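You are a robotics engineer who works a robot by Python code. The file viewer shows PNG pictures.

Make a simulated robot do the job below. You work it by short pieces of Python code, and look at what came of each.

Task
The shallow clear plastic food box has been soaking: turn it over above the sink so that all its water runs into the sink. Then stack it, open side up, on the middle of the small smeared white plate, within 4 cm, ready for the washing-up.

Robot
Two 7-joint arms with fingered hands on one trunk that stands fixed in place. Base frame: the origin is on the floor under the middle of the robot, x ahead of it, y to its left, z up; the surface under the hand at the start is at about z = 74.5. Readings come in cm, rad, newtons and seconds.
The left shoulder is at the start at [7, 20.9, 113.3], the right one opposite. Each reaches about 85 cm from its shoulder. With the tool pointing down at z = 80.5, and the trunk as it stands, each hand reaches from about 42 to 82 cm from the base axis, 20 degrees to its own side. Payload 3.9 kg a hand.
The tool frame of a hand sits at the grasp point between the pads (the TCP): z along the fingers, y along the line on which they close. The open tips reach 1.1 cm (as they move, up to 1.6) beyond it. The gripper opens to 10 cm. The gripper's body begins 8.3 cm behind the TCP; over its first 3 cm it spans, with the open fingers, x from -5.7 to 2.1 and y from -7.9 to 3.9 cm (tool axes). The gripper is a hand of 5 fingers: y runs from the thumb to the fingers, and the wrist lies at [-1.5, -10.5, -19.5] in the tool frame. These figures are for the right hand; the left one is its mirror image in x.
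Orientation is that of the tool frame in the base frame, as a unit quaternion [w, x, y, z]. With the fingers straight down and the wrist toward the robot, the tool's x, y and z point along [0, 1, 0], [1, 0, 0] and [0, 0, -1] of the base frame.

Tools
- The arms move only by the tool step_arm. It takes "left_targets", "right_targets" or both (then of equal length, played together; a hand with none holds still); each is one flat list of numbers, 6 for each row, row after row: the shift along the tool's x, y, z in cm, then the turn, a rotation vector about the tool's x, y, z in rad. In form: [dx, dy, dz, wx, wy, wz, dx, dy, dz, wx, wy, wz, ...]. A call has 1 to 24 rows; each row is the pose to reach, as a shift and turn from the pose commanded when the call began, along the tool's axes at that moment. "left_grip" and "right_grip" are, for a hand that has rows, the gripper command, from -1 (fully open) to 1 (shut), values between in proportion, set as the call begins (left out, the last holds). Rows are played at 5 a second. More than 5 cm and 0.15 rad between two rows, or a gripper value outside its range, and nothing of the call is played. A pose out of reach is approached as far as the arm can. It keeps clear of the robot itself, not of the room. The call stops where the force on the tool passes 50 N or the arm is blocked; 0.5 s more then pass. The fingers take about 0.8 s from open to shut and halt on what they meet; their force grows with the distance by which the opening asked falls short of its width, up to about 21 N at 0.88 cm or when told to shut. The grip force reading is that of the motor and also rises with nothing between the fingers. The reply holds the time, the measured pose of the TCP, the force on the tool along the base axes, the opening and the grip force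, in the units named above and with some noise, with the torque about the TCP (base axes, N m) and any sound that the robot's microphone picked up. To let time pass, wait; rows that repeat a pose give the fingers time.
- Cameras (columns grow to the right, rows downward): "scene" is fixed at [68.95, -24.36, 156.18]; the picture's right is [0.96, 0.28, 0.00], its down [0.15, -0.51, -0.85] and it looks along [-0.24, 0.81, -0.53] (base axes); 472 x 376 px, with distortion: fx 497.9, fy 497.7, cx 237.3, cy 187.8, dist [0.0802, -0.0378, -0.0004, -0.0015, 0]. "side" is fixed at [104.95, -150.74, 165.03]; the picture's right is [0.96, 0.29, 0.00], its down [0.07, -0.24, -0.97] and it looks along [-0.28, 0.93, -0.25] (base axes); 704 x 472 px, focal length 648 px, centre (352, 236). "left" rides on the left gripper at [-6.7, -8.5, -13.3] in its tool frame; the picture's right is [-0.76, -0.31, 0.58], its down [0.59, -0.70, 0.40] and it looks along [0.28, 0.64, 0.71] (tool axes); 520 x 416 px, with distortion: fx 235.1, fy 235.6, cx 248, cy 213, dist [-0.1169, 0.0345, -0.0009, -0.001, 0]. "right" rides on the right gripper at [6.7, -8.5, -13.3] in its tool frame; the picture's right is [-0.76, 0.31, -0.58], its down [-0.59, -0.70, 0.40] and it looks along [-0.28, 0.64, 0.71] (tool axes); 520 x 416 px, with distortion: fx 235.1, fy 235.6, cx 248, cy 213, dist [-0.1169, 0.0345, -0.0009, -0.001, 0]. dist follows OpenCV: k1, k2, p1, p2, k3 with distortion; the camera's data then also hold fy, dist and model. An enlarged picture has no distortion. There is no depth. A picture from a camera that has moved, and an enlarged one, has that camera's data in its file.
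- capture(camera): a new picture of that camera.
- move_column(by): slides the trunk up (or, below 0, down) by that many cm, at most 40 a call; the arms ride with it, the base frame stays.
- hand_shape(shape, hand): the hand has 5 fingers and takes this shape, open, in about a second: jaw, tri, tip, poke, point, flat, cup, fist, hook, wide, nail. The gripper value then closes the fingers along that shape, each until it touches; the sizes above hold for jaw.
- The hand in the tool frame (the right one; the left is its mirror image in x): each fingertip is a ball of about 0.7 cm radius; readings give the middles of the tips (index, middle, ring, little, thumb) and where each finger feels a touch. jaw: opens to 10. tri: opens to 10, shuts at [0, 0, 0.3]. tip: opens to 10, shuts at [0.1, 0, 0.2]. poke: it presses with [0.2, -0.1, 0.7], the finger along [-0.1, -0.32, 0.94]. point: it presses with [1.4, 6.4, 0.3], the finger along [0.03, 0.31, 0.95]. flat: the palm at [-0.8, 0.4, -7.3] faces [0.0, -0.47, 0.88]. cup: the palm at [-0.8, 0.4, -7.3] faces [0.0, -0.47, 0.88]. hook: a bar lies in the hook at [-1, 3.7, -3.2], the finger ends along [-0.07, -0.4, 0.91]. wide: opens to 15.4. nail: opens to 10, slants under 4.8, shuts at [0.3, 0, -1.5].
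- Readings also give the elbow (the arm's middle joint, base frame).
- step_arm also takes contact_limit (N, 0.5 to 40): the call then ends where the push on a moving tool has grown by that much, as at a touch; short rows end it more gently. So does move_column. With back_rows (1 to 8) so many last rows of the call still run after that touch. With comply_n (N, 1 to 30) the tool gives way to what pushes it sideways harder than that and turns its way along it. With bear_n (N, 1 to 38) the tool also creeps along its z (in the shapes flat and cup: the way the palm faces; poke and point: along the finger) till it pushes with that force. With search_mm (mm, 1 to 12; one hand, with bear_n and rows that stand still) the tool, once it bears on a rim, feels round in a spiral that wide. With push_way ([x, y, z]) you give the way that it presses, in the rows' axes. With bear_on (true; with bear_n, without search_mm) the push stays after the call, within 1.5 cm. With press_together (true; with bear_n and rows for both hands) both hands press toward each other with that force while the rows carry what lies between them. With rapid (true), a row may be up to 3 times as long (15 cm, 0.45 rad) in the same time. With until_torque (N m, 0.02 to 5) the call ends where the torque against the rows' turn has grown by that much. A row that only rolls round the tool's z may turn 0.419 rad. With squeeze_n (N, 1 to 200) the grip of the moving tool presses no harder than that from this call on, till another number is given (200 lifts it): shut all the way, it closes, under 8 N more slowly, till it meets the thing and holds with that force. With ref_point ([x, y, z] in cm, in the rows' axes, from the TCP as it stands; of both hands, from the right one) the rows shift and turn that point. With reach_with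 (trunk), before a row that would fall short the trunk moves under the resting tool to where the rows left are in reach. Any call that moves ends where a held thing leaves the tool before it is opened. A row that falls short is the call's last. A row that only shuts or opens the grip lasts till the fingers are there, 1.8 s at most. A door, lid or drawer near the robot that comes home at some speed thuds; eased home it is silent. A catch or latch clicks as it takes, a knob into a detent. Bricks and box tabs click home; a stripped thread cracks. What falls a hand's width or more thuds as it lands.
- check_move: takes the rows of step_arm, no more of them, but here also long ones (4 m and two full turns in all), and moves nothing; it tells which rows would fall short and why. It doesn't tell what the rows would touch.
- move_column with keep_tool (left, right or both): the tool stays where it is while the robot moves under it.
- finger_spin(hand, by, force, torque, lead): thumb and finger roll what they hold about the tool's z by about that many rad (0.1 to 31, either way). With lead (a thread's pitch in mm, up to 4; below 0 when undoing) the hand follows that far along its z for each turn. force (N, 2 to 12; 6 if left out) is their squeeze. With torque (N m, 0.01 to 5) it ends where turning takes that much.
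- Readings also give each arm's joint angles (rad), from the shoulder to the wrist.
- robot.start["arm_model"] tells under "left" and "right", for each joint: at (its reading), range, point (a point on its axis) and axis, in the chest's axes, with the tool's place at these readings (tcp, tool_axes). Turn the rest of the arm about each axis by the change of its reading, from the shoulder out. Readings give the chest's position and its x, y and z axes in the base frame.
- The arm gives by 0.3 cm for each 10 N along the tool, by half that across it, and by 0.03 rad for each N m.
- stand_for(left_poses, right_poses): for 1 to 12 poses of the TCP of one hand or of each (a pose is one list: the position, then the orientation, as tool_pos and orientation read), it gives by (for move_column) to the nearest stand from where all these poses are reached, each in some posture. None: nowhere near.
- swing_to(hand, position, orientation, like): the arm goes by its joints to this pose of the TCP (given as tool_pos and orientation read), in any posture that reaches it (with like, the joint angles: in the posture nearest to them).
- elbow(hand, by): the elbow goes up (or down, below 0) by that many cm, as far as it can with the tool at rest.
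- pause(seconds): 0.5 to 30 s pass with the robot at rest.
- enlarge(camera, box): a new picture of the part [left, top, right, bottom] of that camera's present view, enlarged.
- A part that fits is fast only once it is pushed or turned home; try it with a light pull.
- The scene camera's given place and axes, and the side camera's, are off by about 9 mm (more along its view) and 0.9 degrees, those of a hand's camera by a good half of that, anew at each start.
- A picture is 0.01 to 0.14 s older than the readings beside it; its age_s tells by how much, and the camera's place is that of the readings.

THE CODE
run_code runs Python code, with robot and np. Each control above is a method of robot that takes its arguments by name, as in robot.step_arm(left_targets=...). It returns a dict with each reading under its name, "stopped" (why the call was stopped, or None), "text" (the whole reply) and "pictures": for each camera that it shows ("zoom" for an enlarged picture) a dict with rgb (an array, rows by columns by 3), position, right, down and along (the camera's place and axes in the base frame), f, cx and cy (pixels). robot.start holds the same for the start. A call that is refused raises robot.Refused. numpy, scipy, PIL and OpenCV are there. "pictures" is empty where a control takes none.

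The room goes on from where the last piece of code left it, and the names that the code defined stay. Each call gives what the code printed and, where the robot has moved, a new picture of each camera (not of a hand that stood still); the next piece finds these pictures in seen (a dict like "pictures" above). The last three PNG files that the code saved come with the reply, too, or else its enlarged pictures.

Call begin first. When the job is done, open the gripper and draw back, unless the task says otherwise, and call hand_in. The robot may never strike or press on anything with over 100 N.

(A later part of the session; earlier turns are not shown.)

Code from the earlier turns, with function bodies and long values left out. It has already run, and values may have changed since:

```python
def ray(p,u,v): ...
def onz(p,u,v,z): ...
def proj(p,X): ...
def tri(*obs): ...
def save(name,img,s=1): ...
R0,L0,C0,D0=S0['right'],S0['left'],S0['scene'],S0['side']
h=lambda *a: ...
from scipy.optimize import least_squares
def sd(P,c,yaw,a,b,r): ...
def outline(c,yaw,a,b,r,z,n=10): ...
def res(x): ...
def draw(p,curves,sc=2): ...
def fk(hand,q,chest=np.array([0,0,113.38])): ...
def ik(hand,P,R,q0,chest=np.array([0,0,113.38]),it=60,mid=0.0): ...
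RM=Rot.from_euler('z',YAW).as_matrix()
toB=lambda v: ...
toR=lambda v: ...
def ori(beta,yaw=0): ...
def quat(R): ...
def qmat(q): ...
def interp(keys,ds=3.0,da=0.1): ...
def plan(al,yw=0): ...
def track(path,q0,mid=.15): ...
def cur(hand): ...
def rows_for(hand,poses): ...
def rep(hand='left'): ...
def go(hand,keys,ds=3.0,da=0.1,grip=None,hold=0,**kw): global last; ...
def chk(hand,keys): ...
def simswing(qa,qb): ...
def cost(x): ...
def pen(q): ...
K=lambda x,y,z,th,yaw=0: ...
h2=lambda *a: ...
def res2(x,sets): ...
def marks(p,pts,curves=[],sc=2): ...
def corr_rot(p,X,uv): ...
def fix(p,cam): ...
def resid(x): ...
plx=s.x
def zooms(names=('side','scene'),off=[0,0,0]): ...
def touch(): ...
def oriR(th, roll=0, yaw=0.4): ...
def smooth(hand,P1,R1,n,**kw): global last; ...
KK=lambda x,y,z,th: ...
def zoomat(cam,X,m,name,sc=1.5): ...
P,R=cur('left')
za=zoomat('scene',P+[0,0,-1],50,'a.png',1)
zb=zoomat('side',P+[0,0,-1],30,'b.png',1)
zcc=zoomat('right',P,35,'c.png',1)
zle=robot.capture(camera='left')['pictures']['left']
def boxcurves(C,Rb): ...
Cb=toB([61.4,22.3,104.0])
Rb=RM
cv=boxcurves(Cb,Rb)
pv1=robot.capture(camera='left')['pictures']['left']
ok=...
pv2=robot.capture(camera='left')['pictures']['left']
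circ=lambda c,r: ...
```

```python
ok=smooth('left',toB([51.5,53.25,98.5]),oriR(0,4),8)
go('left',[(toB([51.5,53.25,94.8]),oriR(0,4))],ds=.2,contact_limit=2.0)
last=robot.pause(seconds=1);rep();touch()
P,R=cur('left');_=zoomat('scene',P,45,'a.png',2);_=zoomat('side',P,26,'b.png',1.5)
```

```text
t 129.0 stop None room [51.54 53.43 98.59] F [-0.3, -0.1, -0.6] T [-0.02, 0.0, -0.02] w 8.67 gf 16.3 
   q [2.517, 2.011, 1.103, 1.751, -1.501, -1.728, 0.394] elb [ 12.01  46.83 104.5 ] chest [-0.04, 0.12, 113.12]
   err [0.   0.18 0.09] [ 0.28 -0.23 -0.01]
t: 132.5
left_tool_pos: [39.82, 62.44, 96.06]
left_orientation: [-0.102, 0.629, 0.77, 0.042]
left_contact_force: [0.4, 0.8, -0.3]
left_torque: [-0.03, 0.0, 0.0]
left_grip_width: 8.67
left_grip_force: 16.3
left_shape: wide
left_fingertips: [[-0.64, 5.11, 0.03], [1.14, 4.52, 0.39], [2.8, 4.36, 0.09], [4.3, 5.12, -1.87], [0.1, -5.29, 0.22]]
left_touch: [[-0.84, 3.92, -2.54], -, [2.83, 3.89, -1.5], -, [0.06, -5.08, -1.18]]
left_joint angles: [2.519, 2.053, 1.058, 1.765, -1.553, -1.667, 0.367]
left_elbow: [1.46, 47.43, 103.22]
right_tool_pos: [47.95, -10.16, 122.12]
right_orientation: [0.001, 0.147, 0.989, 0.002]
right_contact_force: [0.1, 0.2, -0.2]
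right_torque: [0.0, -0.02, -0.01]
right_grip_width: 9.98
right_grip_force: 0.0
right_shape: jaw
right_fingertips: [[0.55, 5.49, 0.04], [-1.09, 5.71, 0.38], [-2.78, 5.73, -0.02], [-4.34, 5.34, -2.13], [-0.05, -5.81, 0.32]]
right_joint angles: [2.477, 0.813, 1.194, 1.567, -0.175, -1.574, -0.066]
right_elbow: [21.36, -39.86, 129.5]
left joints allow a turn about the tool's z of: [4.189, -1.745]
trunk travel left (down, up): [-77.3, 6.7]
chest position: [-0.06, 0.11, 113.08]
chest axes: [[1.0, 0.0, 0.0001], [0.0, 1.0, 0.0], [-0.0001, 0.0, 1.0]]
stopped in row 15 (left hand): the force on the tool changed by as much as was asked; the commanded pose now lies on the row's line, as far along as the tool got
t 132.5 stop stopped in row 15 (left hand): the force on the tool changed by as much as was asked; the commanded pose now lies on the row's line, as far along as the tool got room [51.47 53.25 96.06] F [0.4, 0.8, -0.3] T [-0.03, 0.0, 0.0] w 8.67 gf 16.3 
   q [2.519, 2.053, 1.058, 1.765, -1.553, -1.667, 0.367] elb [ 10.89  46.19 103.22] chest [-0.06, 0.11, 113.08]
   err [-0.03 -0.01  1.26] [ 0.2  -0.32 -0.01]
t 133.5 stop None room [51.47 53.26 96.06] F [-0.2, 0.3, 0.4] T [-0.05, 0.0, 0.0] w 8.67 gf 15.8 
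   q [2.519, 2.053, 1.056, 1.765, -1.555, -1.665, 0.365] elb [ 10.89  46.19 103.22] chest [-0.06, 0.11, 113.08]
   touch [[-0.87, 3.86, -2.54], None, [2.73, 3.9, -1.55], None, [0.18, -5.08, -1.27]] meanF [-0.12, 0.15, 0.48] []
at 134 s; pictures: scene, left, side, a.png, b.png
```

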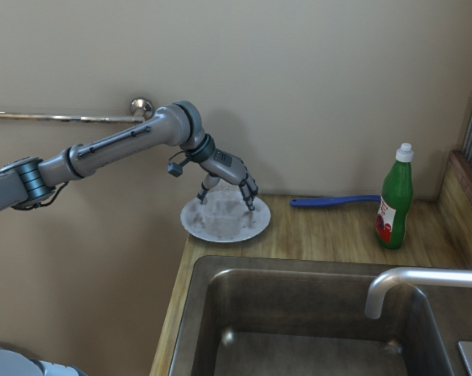

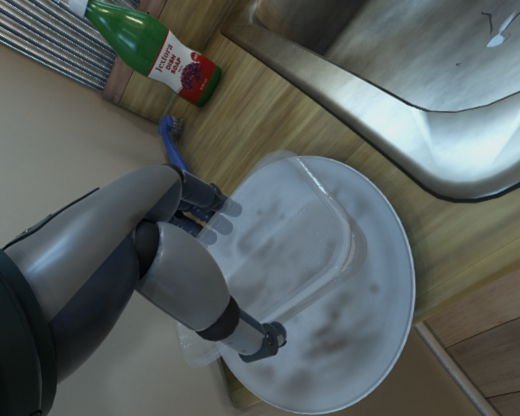

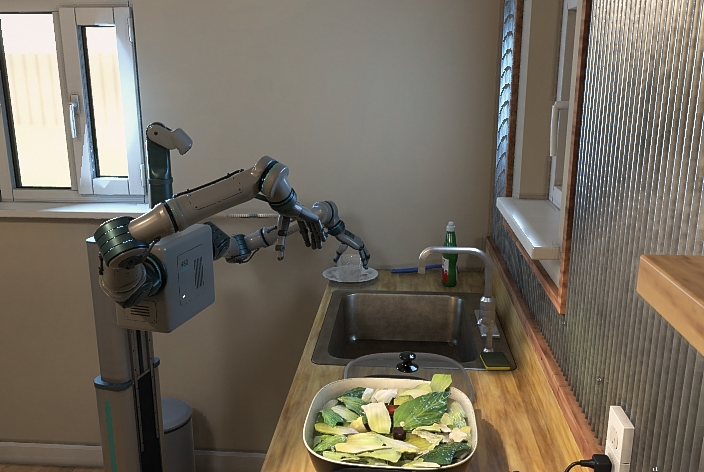

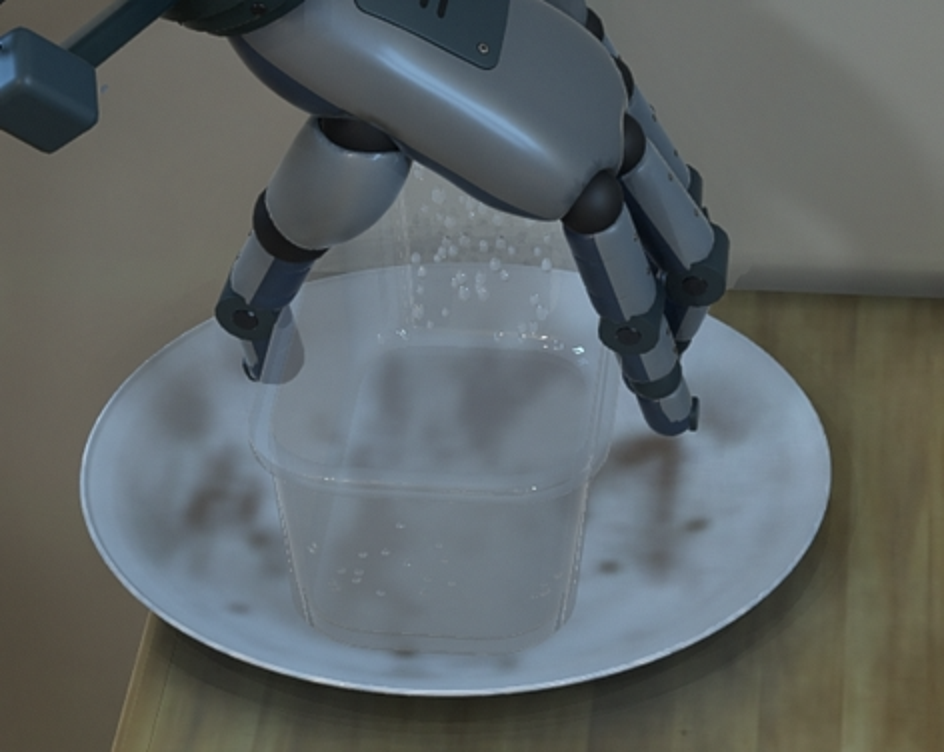

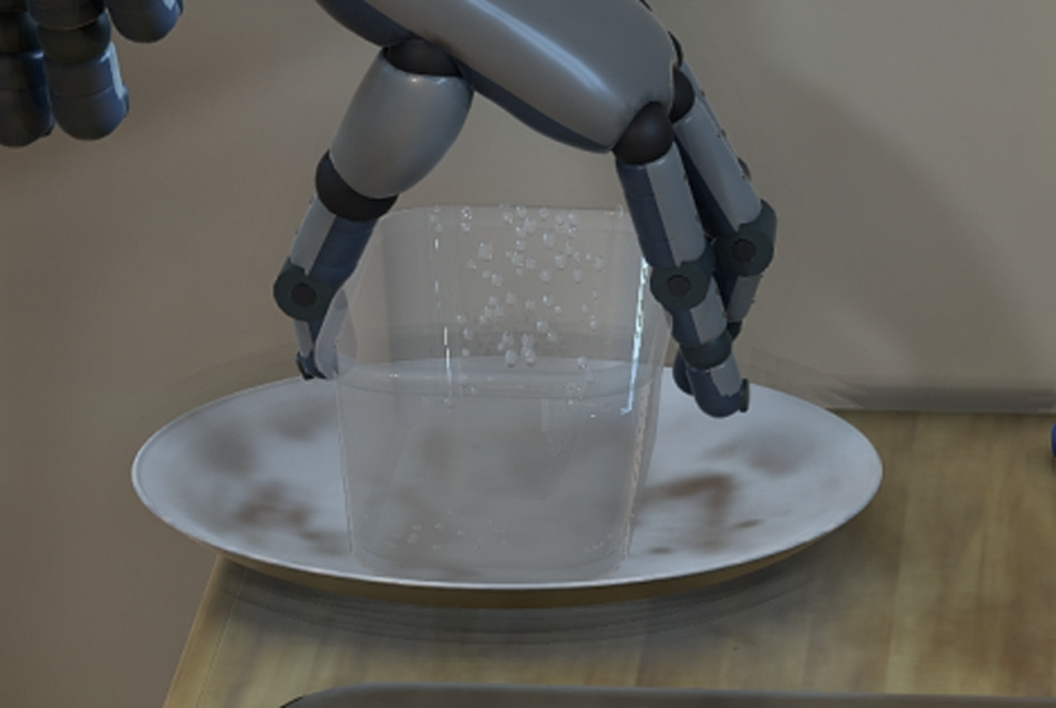

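```python
H=cur('left')
go('left',[H],grip=1,squeeze_n=4,hold=3);touch()
go('left',[H],grip=-0.35,hold=4);touch()
go('left',[H],grip=-0.65,hold=3);touch()
if not any(last['left_touch'] or []) if 'left_touch' in last else True:
    go('left',[(H[0]+[0,0,9],H[1])],ds=1,contact_limit=3);touch()
_=zoomat('scene',H[0],45,'a.png',2);_=zoomat('side',H[0],26,'b.png',1.5)
```

```text
t 134.8 stop None room [51.48 53.27 96.01] F [-0.5, 0.7, -1.0] T [-0.01, -0.01, -0.02] w 9.93 gf 4.2 
   q [2.517, 2.054, 1.056, 1.766, -1.557, -1.665, 0.365] elb [ 11.21  46.59 103.24] chest [-0.04, 0.12, 113.08]
   err [ 0.01  0.01 -0.05] [ 0.08  0.1  -0.07]
   touch [[-0.78, 3.57, -2.37], None, None, None, [-0.06, -5.38, -1.24]] meanF [0.25, 0.33, -0.33] []
t 135.9 stop None room [51.47 53.27 96.11] F [-0.6, -0.1, 0.5] T [0.04, 0.0, 0.0] w 10.21 gf 0.1 
   q [2.519, 2.053, 1.058, 1.765, -1.553, -1.667, 0.367] elb [ 11.39  46.29 103.3 ] chest [-0.05, 0.11, 113.08]
   err [0.   0.01 0.05] [ 0.08  0.1  -0.07]
   touch None meanF [-0.17, 0.18, -0.2] []
t 136.8 stop None room [51.42 53.23 96.07] F [-0.5, 0.0, -0.4] T [-0.04, 0.0, -0.03] w 12.71 gf 0.1 
   q [2.519, 2.053, 1.059, 1.761, -1.546, -1.667, 0.365] elb [ 11.39  46.29 103.3 ] chest [-0.05, 0.11, 113.08]
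   err [-0.04 -0.04  0.01] [-0.45 -0.37 -0.01]
   touch None meanF [-0.06, 0.36, -0.06] []
t 140.9 stop None room [ 51.61  53.17 105.14] F [0.2, -0.2, 0.5] T [-0.01, 0.01, 0.02] w 12.7 gf 0.0 
   q [2.512, 1.888, 1.218, 1.695, -1.36, -1.897, 0.487] elb [ 14.04  47.36 107.72] chest [-0.05, 0.11, 113.08]
   err [ 0.15 -0.06  0.08] [-0.01  0.28  0.44]
   touch None meanF None []
at 141 s; pictures: scene, left, side, a.png, b.png
```

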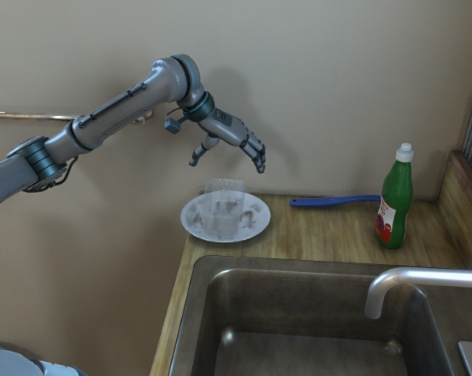

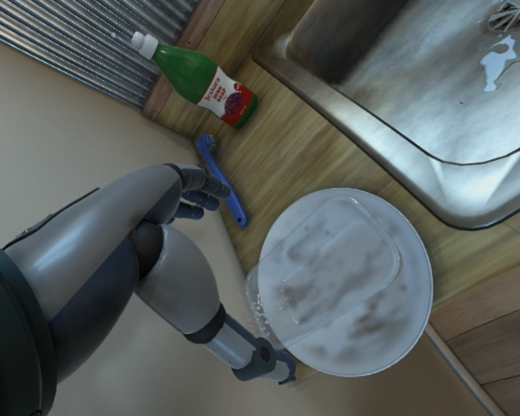

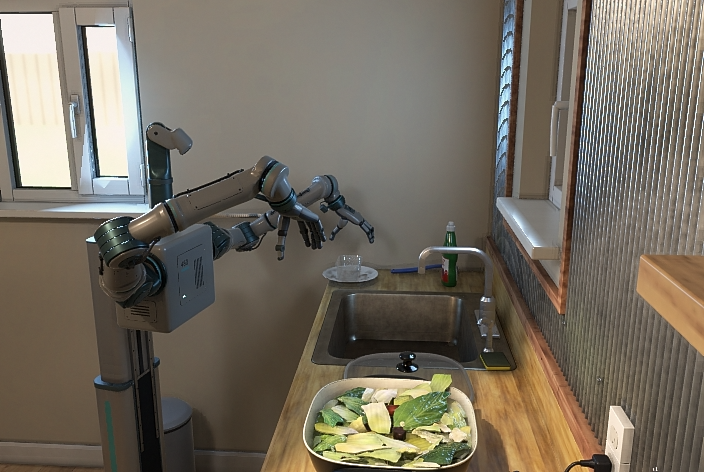

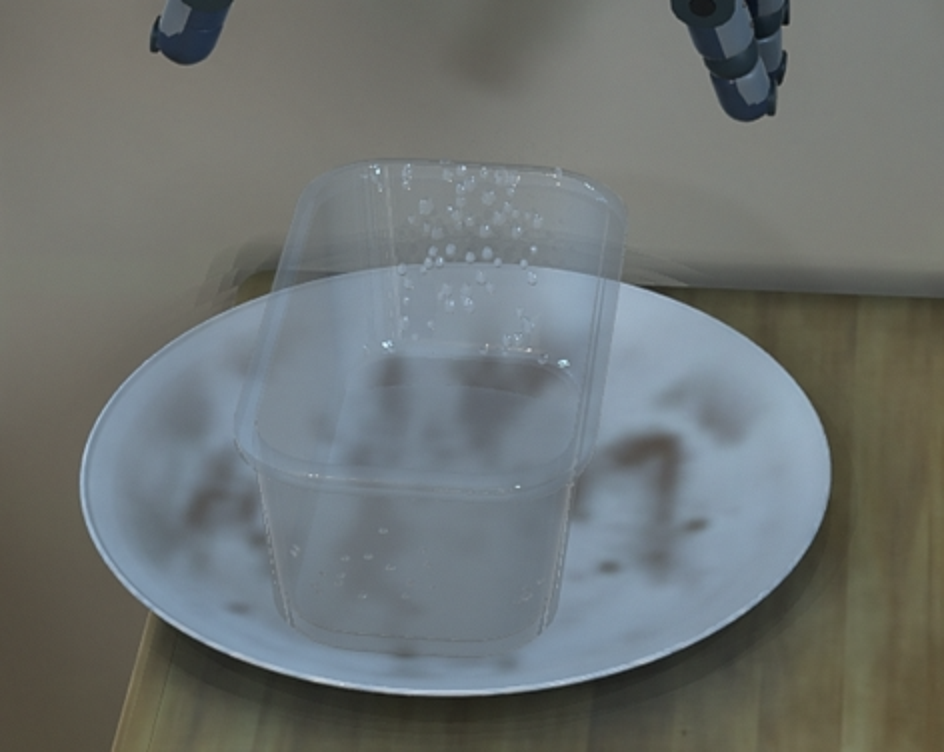

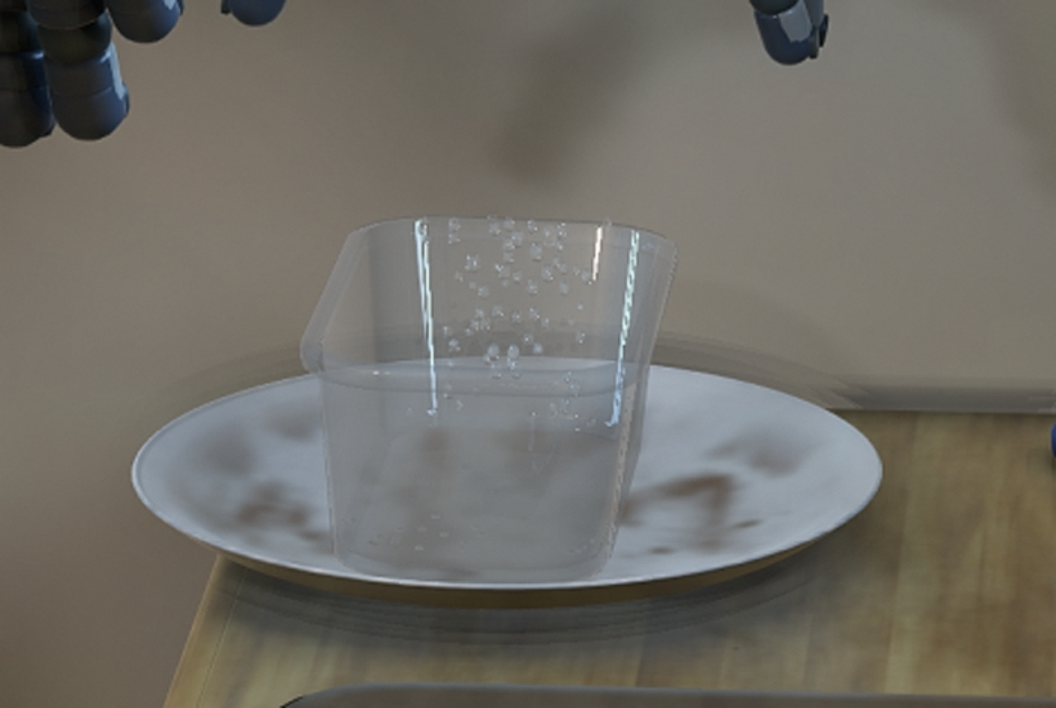

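```python
zA=zoomat('scene',H[0],45,'a.png',2);zB=zoomat('side',H[0],26,'b.png',1.5)
go('left',[(toB([50,45,112]),oriR(0,0)),(toB([50,30,116]),oriR(0,0))],ds=2,grip=-1)
last=robot.pause(seconds=3)
sets=[(zA,[h2(*q) for q in [(300,200),(330,170),(380,158),(480,162),(570,170),(615,190),(629,220),(612,330),(594,440),(270,300),(235,425)]]),
      (zB,[[x/1.5 for x in q] for q in [(350,235),(400,218),(500,217),(620,224),(677,245),(662,305),(325,290),(301,345)]])]
s=least_squares(lambda x:res2(np.r_[x[:3],4.55,8.3,2.4,x[3]],sets),[*H[0][:2],.2,98]);print('box',toR([*s.x[:2],s.x[3]]),np.degrees(s.x[2]),np.abs(s.fun).max())
ps=[(zA,[h2(*q) for q in [(80,480),(130,370),(220,308),(700,305),(790,375),(831,470),(770,595),(620,672),(440,695),(250,668),(130,595)]]),(zB,[[x/1.5 for x in q] for q in [(132,472),(200,403),(800,398),(882,468),(790,545),(500,588),(220,550)]])]
s2=least_squares(lambda x:[np.hypot(*(onz(p,*q,x[2])[:2]-x[:2]))-x[3] for p,pts in ps for q in pts],plx);print('plate',toR(s2.x[:3]),s2.x[3],'offset',np.linalg.norm(s2.x[:2]-s.x[:2]))
now=robot.capture(camera='scene')['pictures']['scene']
save('a.png',np.vstack([C0['rgb'][130:376,150:472],now['rgb'][130:376,150:472]]),2.5)
_=zoomat('left',toB([52,50,93]),80,'b.png',1.6)
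_=zoomat('right',toB([62,25,88]),100,'c.png',1.8)
```

```text
t 144.2 stop None room [ 49.94  30.07 115.94] F [-0.6, -0.3, -0.5] T [0.02, 0.0, 0.0] w 15.18 gf 0.1 
   q [2.459, 1.534, 1.382, 2.08, -0.974, -2.243, 1.353] elb [ 19.54  46.62 115.89] chest [-0.04, 0.09, 113.08]
   err [-0.08  0.05 -0.06] [0.38 0.26 0.04]
box [50.36 53.57 97.58] 11.619553582864137 0.17624197410991327
plate [50.72 53.73 93.07] 10.138285500157192 offset 0.3991860050112181
at 147 s; pictures: scene, left, side, a.png, b.png, c.png
```

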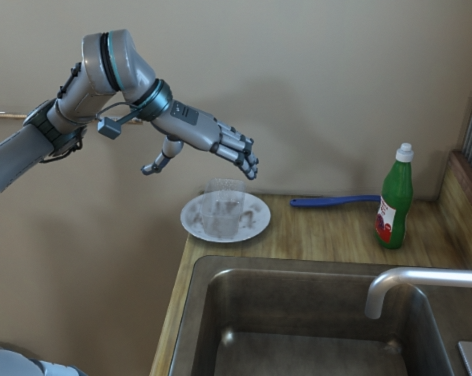

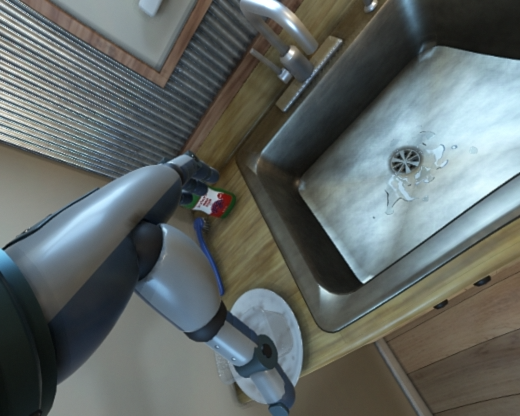

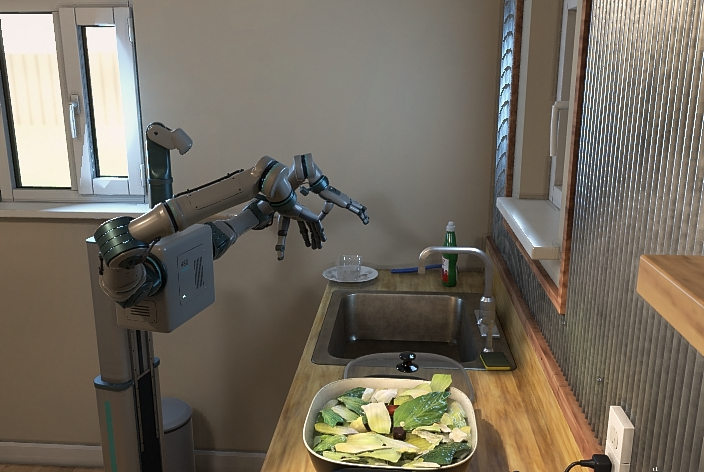

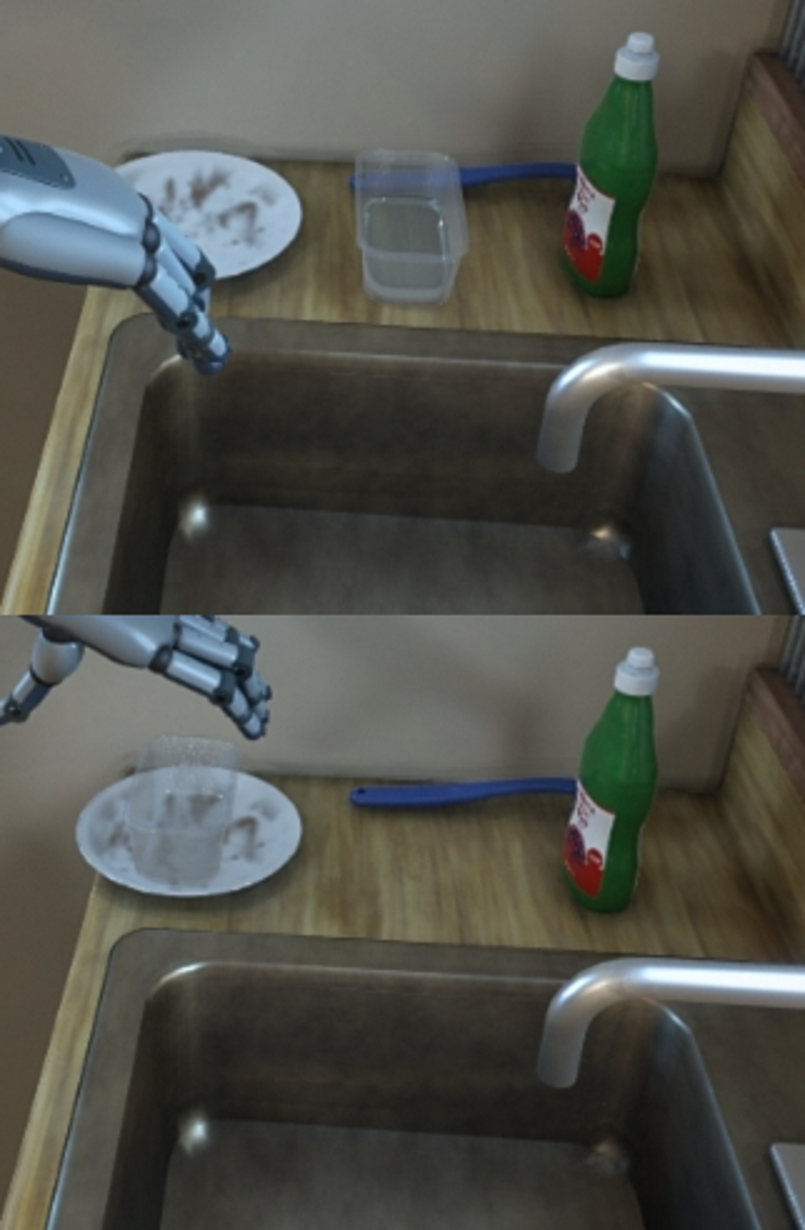

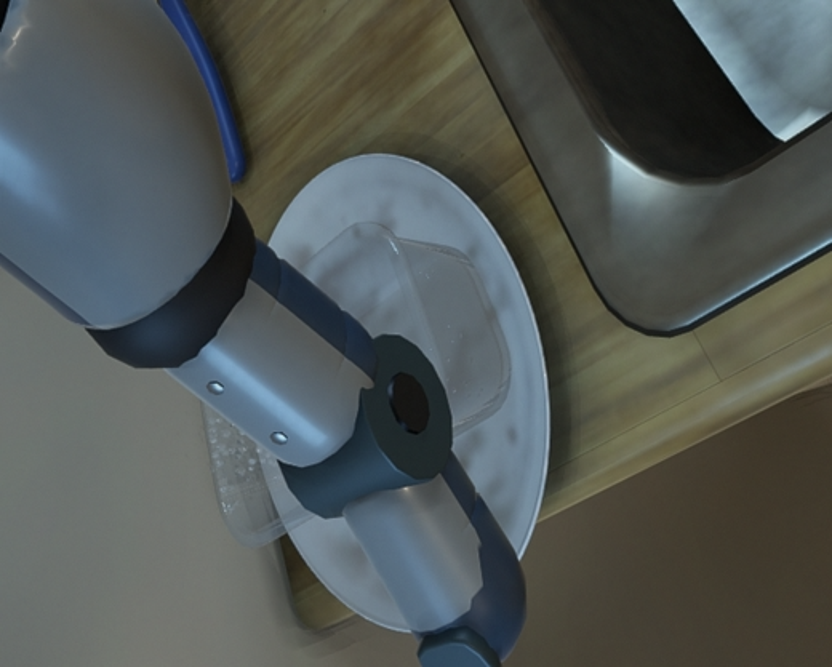

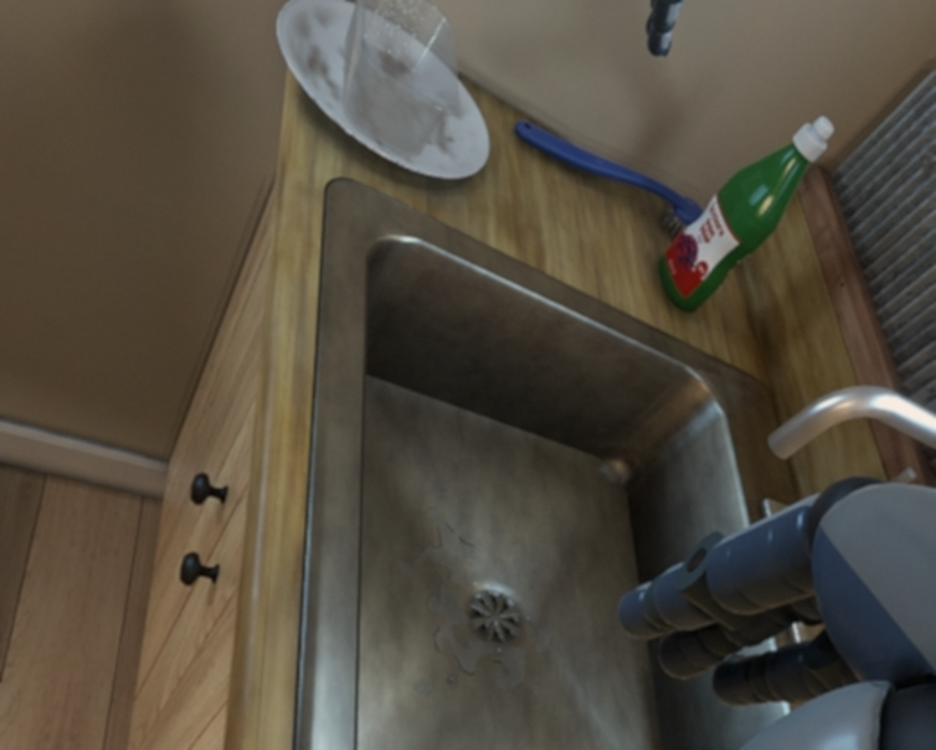

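Request:
hand_in()

```text
Handed in.
```

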